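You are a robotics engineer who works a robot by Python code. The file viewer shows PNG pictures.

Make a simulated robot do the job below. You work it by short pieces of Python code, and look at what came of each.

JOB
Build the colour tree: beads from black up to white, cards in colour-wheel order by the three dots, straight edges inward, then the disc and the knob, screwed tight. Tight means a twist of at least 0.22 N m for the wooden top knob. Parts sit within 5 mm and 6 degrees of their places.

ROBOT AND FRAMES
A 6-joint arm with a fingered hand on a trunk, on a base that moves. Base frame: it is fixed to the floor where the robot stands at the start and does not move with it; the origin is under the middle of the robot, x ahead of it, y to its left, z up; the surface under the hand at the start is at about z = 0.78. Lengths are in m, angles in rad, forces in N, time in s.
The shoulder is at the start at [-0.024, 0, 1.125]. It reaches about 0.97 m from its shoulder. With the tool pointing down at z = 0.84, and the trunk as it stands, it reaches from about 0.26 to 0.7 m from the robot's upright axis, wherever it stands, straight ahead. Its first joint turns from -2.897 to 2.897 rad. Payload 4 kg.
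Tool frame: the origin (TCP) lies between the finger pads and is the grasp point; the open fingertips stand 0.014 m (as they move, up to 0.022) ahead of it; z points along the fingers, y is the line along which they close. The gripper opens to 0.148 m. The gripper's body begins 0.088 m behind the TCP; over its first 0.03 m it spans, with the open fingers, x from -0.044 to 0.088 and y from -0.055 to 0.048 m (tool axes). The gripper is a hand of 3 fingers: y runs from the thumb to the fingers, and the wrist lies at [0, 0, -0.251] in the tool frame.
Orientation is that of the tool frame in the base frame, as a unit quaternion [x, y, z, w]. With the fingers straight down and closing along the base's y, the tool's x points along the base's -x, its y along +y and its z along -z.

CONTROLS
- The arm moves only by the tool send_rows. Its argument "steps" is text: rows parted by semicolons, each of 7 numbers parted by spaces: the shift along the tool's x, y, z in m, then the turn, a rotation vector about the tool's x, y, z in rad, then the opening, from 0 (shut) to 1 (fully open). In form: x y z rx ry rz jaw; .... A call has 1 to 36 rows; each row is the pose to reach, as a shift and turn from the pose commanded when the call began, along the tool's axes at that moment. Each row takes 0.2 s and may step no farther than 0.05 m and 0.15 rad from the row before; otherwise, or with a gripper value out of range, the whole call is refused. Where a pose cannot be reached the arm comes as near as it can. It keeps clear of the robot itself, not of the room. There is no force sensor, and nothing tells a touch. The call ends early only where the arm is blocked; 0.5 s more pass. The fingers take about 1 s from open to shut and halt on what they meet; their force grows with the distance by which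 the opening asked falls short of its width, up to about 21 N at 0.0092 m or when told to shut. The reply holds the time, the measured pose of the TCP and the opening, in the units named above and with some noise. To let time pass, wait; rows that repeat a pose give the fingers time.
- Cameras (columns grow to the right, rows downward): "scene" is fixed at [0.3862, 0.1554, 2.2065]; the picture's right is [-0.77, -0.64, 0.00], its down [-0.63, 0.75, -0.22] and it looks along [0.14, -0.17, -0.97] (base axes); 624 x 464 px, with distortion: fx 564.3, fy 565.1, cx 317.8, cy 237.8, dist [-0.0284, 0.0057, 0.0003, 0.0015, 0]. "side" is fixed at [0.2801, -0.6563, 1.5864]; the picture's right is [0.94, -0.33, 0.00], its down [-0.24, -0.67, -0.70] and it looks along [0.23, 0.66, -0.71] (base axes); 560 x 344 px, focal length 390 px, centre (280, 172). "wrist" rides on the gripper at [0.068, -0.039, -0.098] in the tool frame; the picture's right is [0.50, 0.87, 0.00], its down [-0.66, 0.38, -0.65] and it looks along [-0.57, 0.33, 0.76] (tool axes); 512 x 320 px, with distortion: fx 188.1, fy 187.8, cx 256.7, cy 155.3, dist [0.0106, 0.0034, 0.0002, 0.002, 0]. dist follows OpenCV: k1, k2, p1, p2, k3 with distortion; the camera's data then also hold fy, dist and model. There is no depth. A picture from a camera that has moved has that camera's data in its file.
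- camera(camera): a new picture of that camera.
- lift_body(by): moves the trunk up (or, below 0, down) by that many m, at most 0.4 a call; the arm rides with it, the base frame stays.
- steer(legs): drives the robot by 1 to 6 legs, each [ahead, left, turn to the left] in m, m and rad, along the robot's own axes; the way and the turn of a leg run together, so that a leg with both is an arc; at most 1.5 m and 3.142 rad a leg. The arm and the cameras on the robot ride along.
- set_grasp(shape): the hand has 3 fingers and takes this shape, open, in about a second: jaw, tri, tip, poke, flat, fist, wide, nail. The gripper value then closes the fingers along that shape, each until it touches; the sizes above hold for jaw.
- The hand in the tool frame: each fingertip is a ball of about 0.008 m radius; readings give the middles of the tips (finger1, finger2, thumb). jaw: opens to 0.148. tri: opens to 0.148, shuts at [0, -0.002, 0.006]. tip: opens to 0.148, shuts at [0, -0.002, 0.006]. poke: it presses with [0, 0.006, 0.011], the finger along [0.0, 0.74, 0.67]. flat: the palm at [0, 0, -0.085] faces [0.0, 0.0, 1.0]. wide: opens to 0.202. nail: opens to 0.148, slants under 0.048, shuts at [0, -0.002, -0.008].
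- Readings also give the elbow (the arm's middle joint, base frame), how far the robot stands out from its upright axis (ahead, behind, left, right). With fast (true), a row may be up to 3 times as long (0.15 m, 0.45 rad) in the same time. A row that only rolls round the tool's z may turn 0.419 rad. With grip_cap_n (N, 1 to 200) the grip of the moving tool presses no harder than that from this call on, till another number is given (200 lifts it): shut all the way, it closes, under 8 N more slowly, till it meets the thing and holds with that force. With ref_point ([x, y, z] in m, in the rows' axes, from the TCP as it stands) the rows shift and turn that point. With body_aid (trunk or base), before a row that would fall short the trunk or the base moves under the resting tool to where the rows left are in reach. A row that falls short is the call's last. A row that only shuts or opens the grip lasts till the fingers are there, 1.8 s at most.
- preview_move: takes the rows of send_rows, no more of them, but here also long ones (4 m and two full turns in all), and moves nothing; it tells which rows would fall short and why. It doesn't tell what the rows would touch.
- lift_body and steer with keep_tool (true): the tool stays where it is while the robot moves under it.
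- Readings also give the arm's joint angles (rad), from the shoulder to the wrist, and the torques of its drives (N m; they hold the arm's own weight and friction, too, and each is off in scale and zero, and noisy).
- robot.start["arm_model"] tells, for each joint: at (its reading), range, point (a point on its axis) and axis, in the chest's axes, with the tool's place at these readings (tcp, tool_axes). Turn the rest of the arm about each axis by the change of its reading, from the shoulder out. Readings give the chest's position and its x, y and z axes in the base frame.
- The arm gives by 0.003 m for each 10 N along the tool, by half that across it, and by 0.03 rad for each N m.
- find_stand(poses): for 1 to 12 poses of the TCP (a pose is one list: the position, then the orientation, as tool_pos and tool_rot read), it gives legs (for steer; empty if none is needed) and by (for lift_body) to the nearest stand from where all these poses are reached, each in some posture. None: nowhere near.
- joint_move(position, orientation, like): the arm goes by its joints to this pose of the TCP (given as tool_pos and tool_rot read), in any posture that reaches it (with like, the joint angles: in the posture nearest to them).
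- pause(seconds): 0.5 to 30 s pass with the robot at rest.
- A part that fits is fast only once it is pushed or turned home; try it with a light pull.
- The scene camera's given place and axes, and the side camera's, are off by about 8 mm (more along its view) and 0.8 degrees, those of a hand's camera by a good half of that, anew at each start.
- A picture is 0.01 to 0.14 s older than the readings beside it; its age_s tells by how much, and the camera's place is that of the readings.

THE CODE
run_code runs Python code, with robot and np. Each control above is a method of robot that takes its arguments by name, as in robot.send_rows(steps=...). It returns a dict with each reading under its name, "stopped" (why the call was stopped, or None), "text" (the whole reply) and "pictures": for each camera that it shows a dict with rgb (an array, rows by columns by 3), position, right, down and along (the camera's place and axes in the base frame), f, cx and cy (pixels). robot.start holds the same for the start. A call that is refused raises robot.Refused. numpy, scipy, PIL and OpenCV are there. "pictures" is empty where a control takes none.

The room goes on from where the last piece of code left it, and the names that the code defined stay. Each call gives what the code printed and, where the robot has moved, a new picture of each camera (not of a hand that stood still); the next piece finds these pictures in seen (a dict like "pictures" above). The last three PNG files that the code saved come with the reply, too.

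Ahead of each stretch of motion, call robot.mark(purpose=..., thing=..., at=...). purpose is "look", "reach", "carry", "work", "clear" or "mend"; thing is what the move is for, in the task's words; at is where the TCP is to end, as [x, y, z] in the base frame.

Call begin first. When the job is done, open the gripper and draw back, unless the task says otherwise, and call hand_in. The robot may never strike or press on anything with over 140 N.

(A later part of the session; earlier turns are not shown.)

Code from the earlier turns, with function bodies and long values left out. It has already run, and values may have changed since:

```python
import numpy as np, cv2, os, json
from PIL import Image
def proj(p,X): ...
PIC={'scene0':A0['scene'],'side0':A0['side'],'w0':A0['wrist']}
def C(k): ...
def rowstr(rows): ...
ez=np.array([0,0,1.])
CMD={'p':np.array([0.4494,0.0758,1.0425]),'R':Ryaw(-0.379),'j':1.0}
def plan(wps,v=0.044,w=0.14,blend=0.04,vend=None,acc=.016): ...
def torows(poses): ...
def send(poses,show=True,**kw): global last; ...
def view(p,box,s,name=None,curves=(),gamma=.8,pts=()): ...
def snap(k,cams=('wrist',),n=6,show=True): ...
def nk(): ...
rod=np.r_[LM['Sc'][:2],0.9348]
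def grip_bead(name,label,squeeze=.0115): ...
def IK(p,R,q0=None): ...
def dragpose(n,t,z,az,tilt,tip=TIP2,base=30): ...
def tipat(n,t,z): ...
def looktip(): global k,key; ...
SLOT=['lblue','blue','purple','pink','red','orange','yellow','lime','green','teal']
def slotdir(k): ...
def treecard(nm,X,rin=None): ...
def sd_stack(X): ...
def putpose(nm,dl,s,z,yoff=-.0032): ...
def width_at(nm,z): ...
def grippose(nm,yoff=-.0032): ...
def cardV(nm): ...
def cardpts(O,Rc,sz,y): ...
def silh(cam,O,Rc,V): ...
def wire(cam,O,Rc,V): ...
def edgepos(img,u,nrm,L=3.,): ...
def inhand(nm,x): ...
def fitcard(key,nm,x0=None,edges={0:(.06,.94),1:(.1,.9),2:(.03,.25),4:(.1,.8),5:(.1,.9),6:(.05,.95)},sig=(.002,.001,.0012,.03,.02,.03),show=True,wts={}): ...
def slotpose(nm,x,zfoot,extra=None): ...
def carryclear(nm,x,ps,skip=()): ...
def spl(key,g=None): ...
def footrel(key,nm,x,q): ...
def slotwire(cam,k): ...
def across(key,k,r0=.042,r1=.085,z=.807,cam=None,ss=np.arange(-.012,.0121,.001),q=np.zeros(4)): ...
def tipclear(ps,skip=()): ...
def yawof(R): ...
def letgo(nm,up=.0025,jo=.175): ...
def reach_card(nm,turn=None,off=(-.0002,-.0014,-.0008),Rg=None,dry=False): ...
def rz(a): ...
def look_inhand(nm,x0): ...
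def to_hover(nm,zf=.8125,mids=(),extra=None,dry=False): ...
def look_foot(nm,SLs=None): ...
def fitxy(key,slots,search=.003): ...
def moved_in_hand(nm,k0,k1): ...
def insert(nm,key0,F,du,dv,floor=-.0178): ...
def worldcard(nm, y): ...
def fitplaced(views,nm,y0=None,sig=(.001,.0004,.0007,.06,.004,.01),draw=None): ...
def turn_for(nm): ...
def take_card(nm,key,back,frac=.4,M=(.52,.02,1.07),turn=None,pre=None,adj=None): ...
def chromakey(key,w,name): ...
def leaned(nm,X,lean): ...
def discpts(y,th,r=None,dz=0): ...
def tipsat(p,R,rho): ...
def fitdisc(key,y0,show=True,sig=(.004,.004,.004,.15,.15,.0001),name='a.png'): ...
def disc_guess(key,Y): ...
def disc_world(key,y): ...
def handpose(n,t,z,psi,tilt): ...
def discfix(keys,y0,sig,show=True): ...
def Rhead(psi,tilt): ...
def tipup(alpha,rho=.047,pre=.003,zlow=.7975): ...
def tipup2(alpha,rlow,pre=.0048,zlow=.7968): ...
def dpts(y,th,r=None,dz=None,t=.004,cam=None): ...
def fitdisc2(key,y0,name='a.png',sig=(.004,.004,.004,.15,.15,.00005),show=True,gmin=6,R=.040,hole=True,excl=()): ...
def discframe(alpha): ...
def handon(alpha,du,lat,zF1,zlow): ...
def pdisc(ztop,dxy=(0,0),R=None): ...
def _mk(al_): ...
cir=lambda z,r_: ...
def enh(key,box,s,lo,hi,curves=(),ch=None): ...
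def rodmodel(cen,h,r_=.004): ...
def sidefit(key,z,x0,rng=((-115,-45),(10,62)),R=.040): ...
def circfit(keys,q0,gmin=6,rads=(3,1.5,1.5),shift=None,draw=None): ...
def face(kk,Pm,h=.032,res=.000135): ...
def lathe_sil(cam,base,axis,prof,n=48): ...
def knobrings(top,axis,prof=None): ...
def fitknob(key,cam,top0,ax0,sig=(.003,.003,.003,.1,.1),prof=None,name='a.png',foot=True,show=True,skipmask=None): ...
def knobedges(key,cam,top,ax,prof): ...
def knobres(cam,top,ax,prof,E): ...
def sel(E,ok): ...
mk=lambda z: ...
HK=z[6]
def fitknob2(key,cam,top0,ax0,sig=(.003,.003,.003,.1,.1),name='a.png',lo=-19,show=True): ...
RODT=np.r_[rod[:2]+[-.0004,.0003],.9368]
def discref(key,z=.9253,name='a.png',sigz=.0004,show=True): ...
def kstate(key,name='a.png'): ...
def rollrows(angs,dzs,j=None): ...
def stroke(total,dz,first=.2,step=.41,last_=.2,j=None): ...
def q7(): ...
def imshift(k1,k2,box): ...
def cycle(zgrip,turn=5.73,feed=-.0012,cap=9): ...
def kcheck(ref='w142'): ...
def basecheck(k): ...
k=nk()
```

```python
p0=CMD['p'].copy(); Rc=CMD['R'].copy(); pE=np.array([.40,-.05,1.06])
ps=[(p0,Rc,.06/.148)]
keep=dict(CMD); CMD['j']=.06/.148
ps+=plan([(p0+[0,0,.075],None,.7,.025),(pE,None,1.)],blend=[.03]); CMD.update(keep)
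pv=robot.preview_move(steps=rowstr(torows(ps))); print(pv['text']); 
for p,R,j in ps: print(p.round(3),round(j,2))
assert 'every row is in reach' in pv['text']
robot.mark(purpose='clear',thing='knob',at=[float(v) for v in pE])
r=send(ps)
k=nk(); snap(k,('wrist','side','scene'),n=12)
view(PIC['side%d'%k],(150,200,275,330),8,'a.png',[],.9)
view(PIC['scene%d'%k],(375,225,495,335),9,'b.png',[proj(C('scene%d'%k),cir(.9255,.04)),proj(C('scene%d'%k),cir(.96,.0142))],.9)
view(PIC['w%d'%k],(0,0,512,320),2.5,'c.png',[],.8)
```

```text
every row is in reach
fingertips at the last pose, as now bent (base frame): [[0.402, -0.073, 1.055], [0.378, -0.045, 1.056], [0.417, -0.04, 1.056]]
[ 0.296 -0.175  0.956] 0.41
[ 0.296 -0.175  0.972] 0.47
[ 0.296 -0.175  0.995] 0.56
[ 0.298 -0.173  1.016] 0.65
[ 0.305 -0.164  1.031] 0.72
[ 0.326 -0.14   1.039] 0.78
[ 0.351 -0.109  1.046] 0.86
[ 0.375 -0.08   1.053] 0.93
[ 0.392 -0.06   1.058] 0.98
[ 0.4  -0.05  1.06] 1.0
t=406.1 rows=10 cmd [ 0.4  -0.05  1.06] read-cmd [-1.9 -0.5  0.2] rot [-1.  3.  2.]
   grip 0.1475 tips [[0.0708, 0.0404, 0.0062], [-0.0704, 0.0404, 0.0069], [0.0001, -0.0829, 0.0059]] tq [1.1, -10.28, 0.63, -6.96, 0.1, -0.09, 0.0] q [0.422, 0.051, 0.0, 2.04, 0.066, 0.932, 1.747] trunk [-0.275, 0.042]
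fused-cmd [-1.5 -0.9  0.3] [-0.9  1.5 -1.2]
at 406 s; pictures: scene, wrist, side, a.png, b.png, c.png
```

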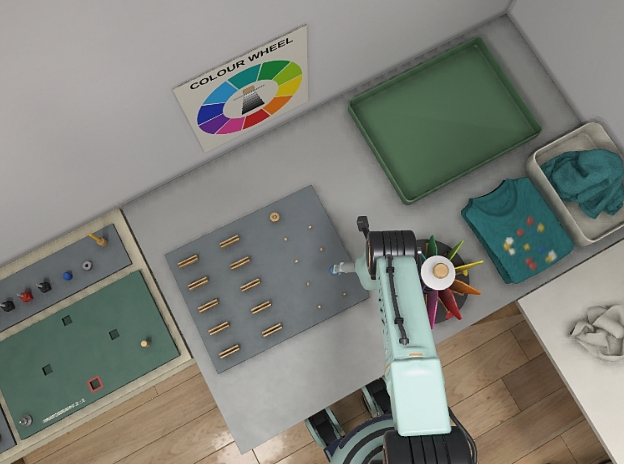

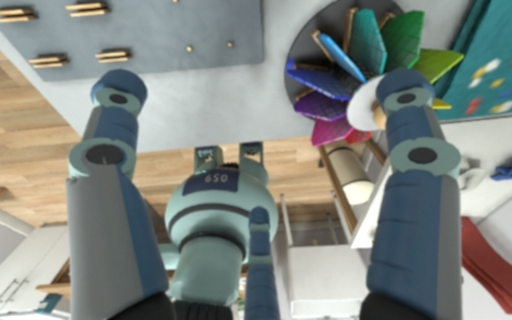

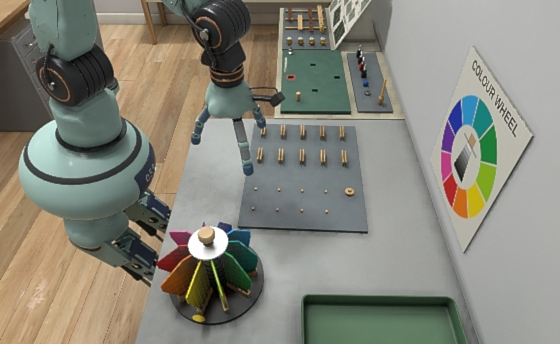

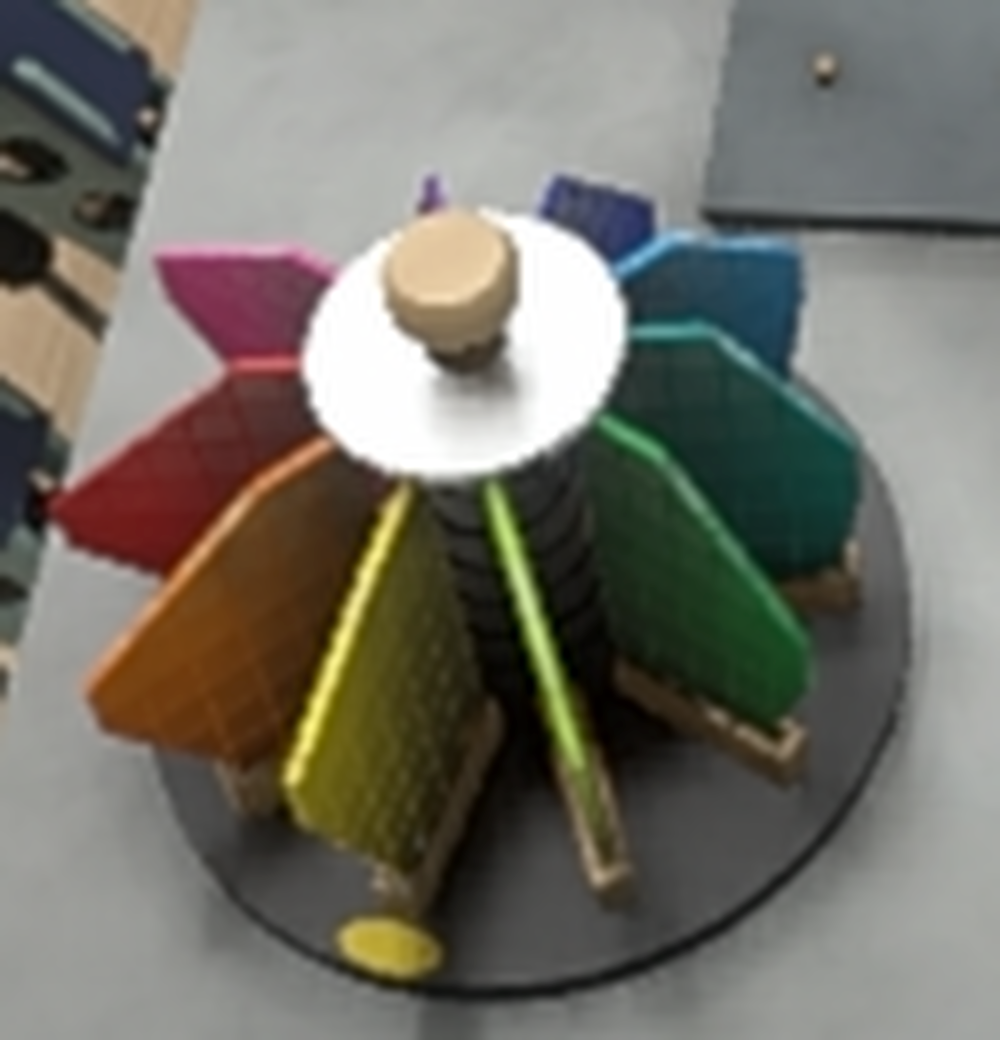

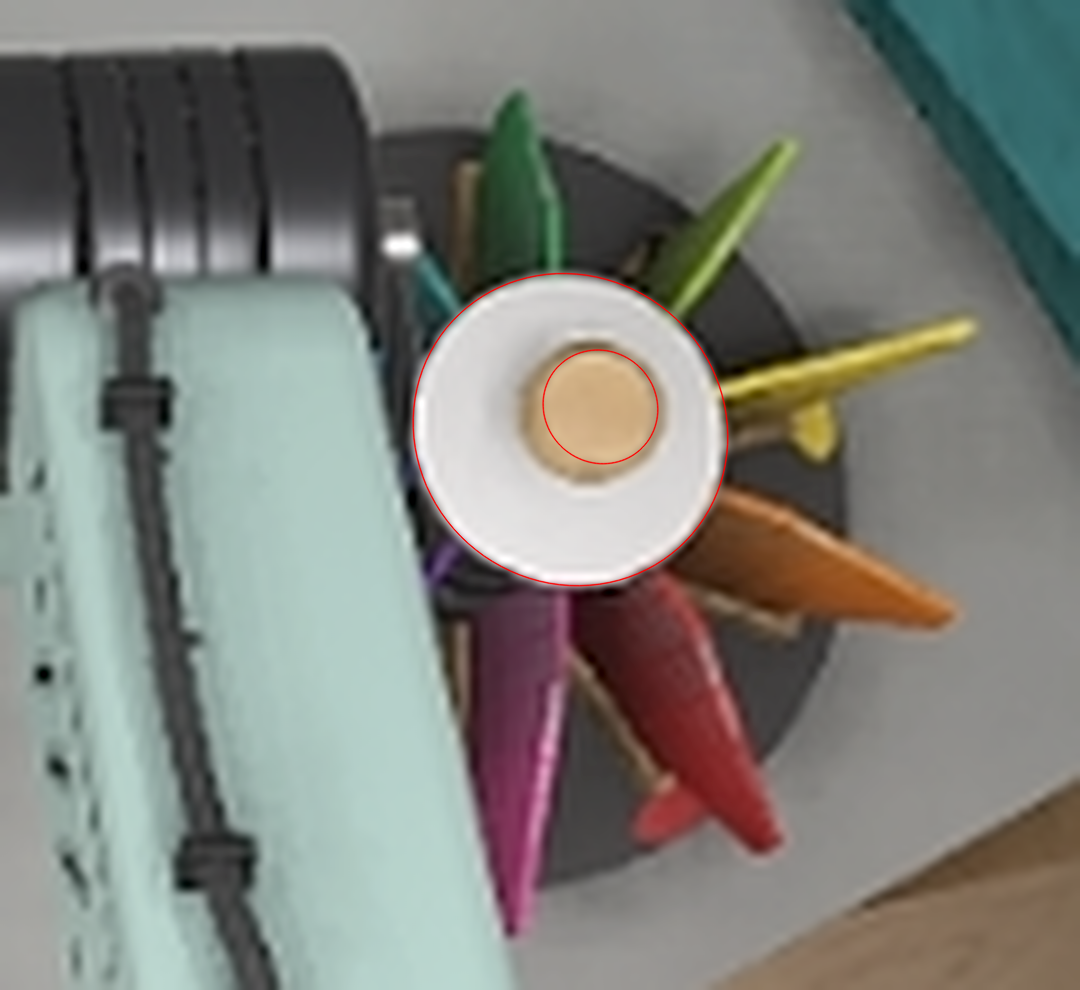

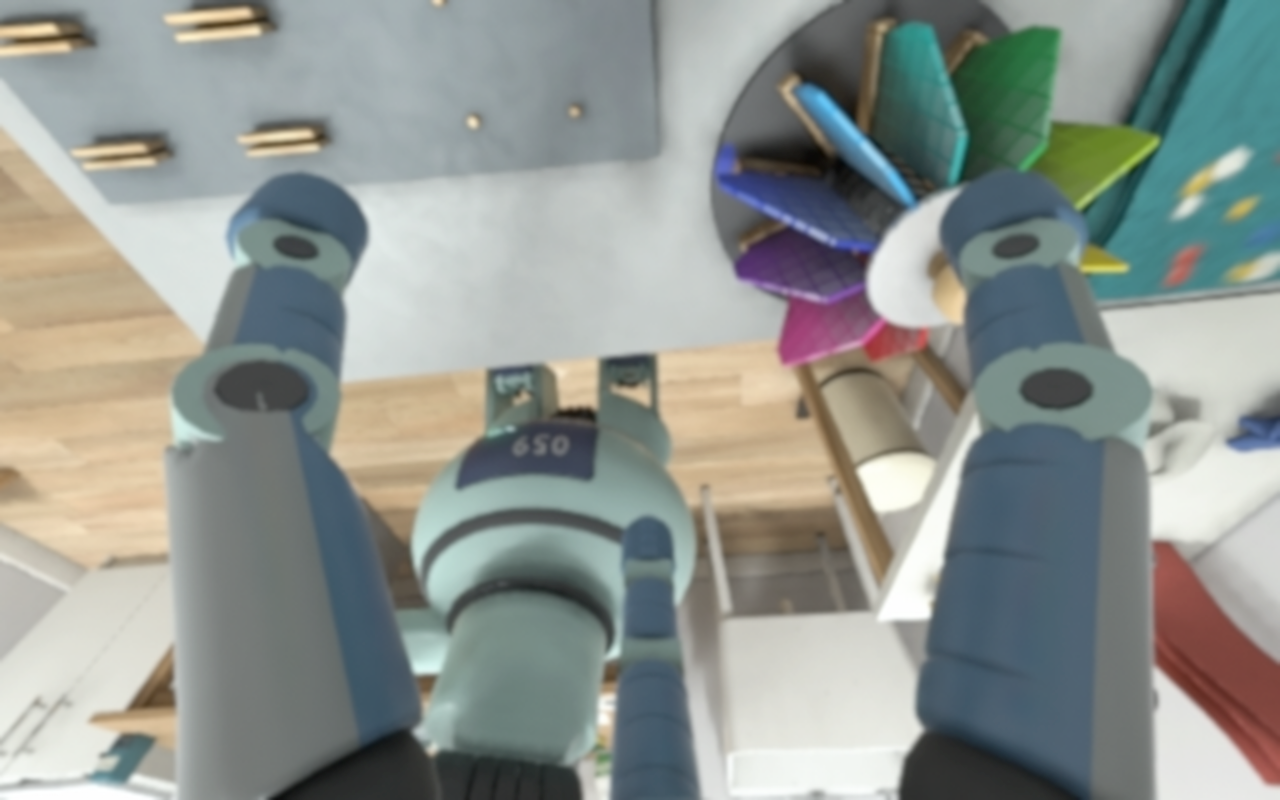

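```python
kf=k
# knob height from the side camera, against the same fit when it stood on the board
qs,e=circfit(['side%d'%kf,'scene%d'%kf],np.r_[RODT[:2],.96,.0142],gmin=4,rads=(1.2,1.)); print('knob top - rod axis',((qs[:2]-rod[:2])*1e3).round(1),'z %.4f'%qs[2],'r %.4f'%qs[3])
print('tree unchanged since disc:',imshift('side136','side%d'%kf,(160,262,265,326)),' base since start:',imshift('scene125','scene%d'%kf,(440,285,485,330)))
ims=[]
for kk,box,s in [('side%d'%kf,(150,205,275,330),6),('w%d'%kf,(280,0,470,160),4.7)]:
    c=C(kk); cur=[]
    for nm in SLOT:
        O,Rc=worldcard(nm,np.zeros(6)); V=cardV(nm); cur.append((proj(c,cardpts(O,Rc,V[2:7],0)),(255,255,255)))
    if kk[0]=='s': cur+=[proj(c,np.vstack([g_,g_[:1]])) for g_ in [knobrings(np.r_[rod[:2],.9253+HK],ez)[i] for i in(0,6)]]
    ims.append(view(PIC[kk],box,s,None,cur,.8)[:750])
Image.fromarray(np.hstack(ims)).save('a.png')
a=PIC['scene0']['rgb']; b=PIC['scene%d'%kf]['rgb']; Image.fromarray(np.hstack([a,b])).save('b.png')
a=PIC['side0']['rgb']; b=PIC['side%d'%kf]['rgb']; Image.fromarray(cv2.resize(np.hstack([a,b]),None,fx=1.3,fy=1.3)).save('c.png')
```

```text
knob top - rod axis [-0.4 -0.7] z 0.9600 r 0.0148
tree unchanged since disc: (array([0.03, 0.09], dtype=float32), 0.9885)  base since start: (array([0.45, 0.82], dtype=float32), 0.7756)
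at 406 s; pictures: a.png, b.png, c.png
```

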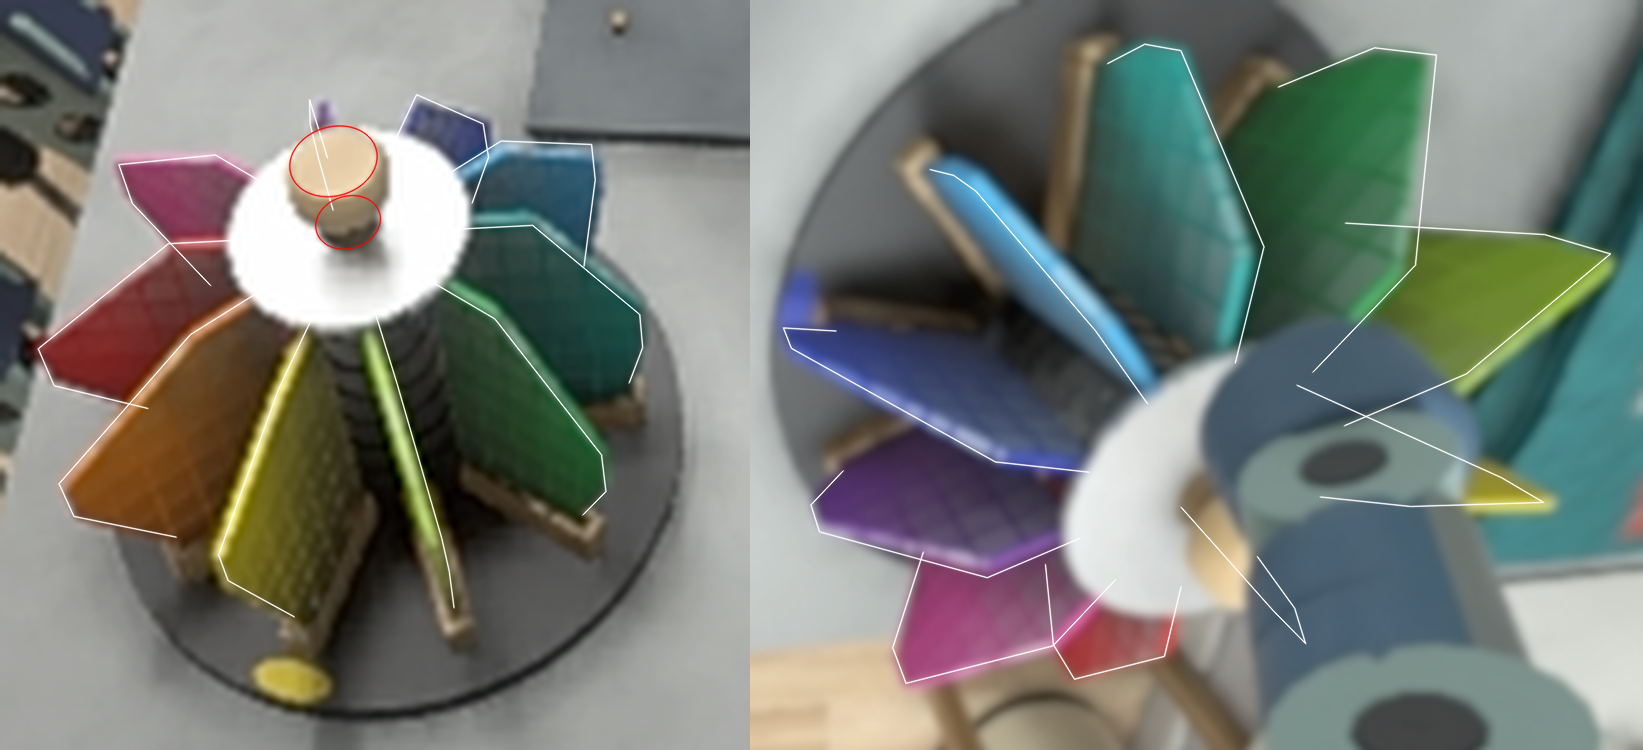

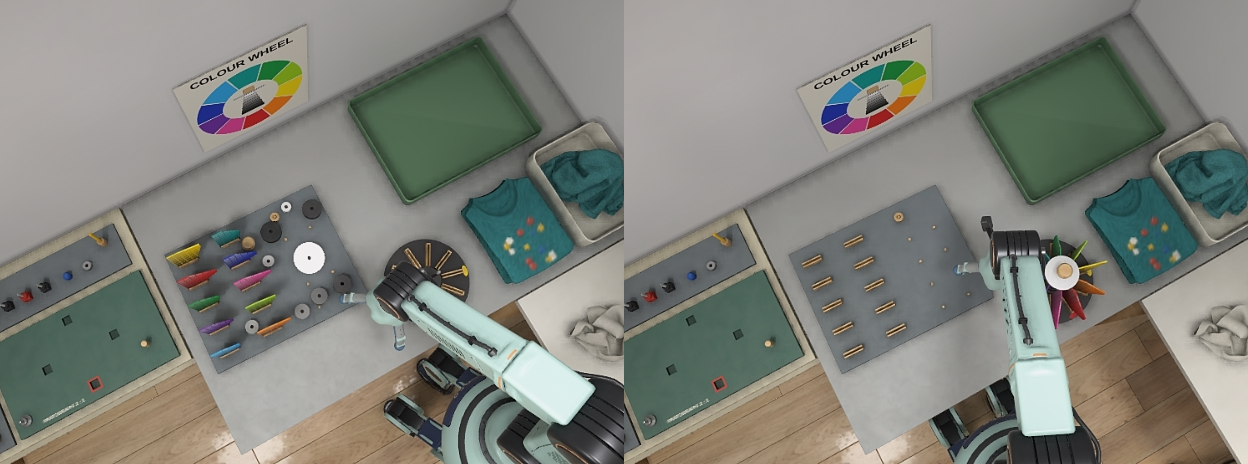

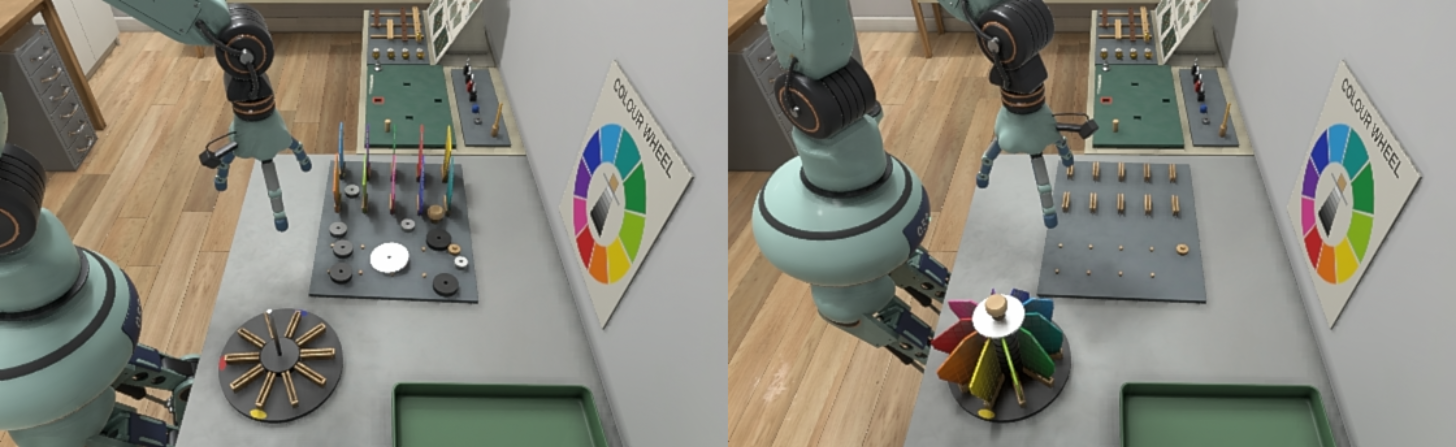

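Request:
hand_in()

```text
Handed in.
```

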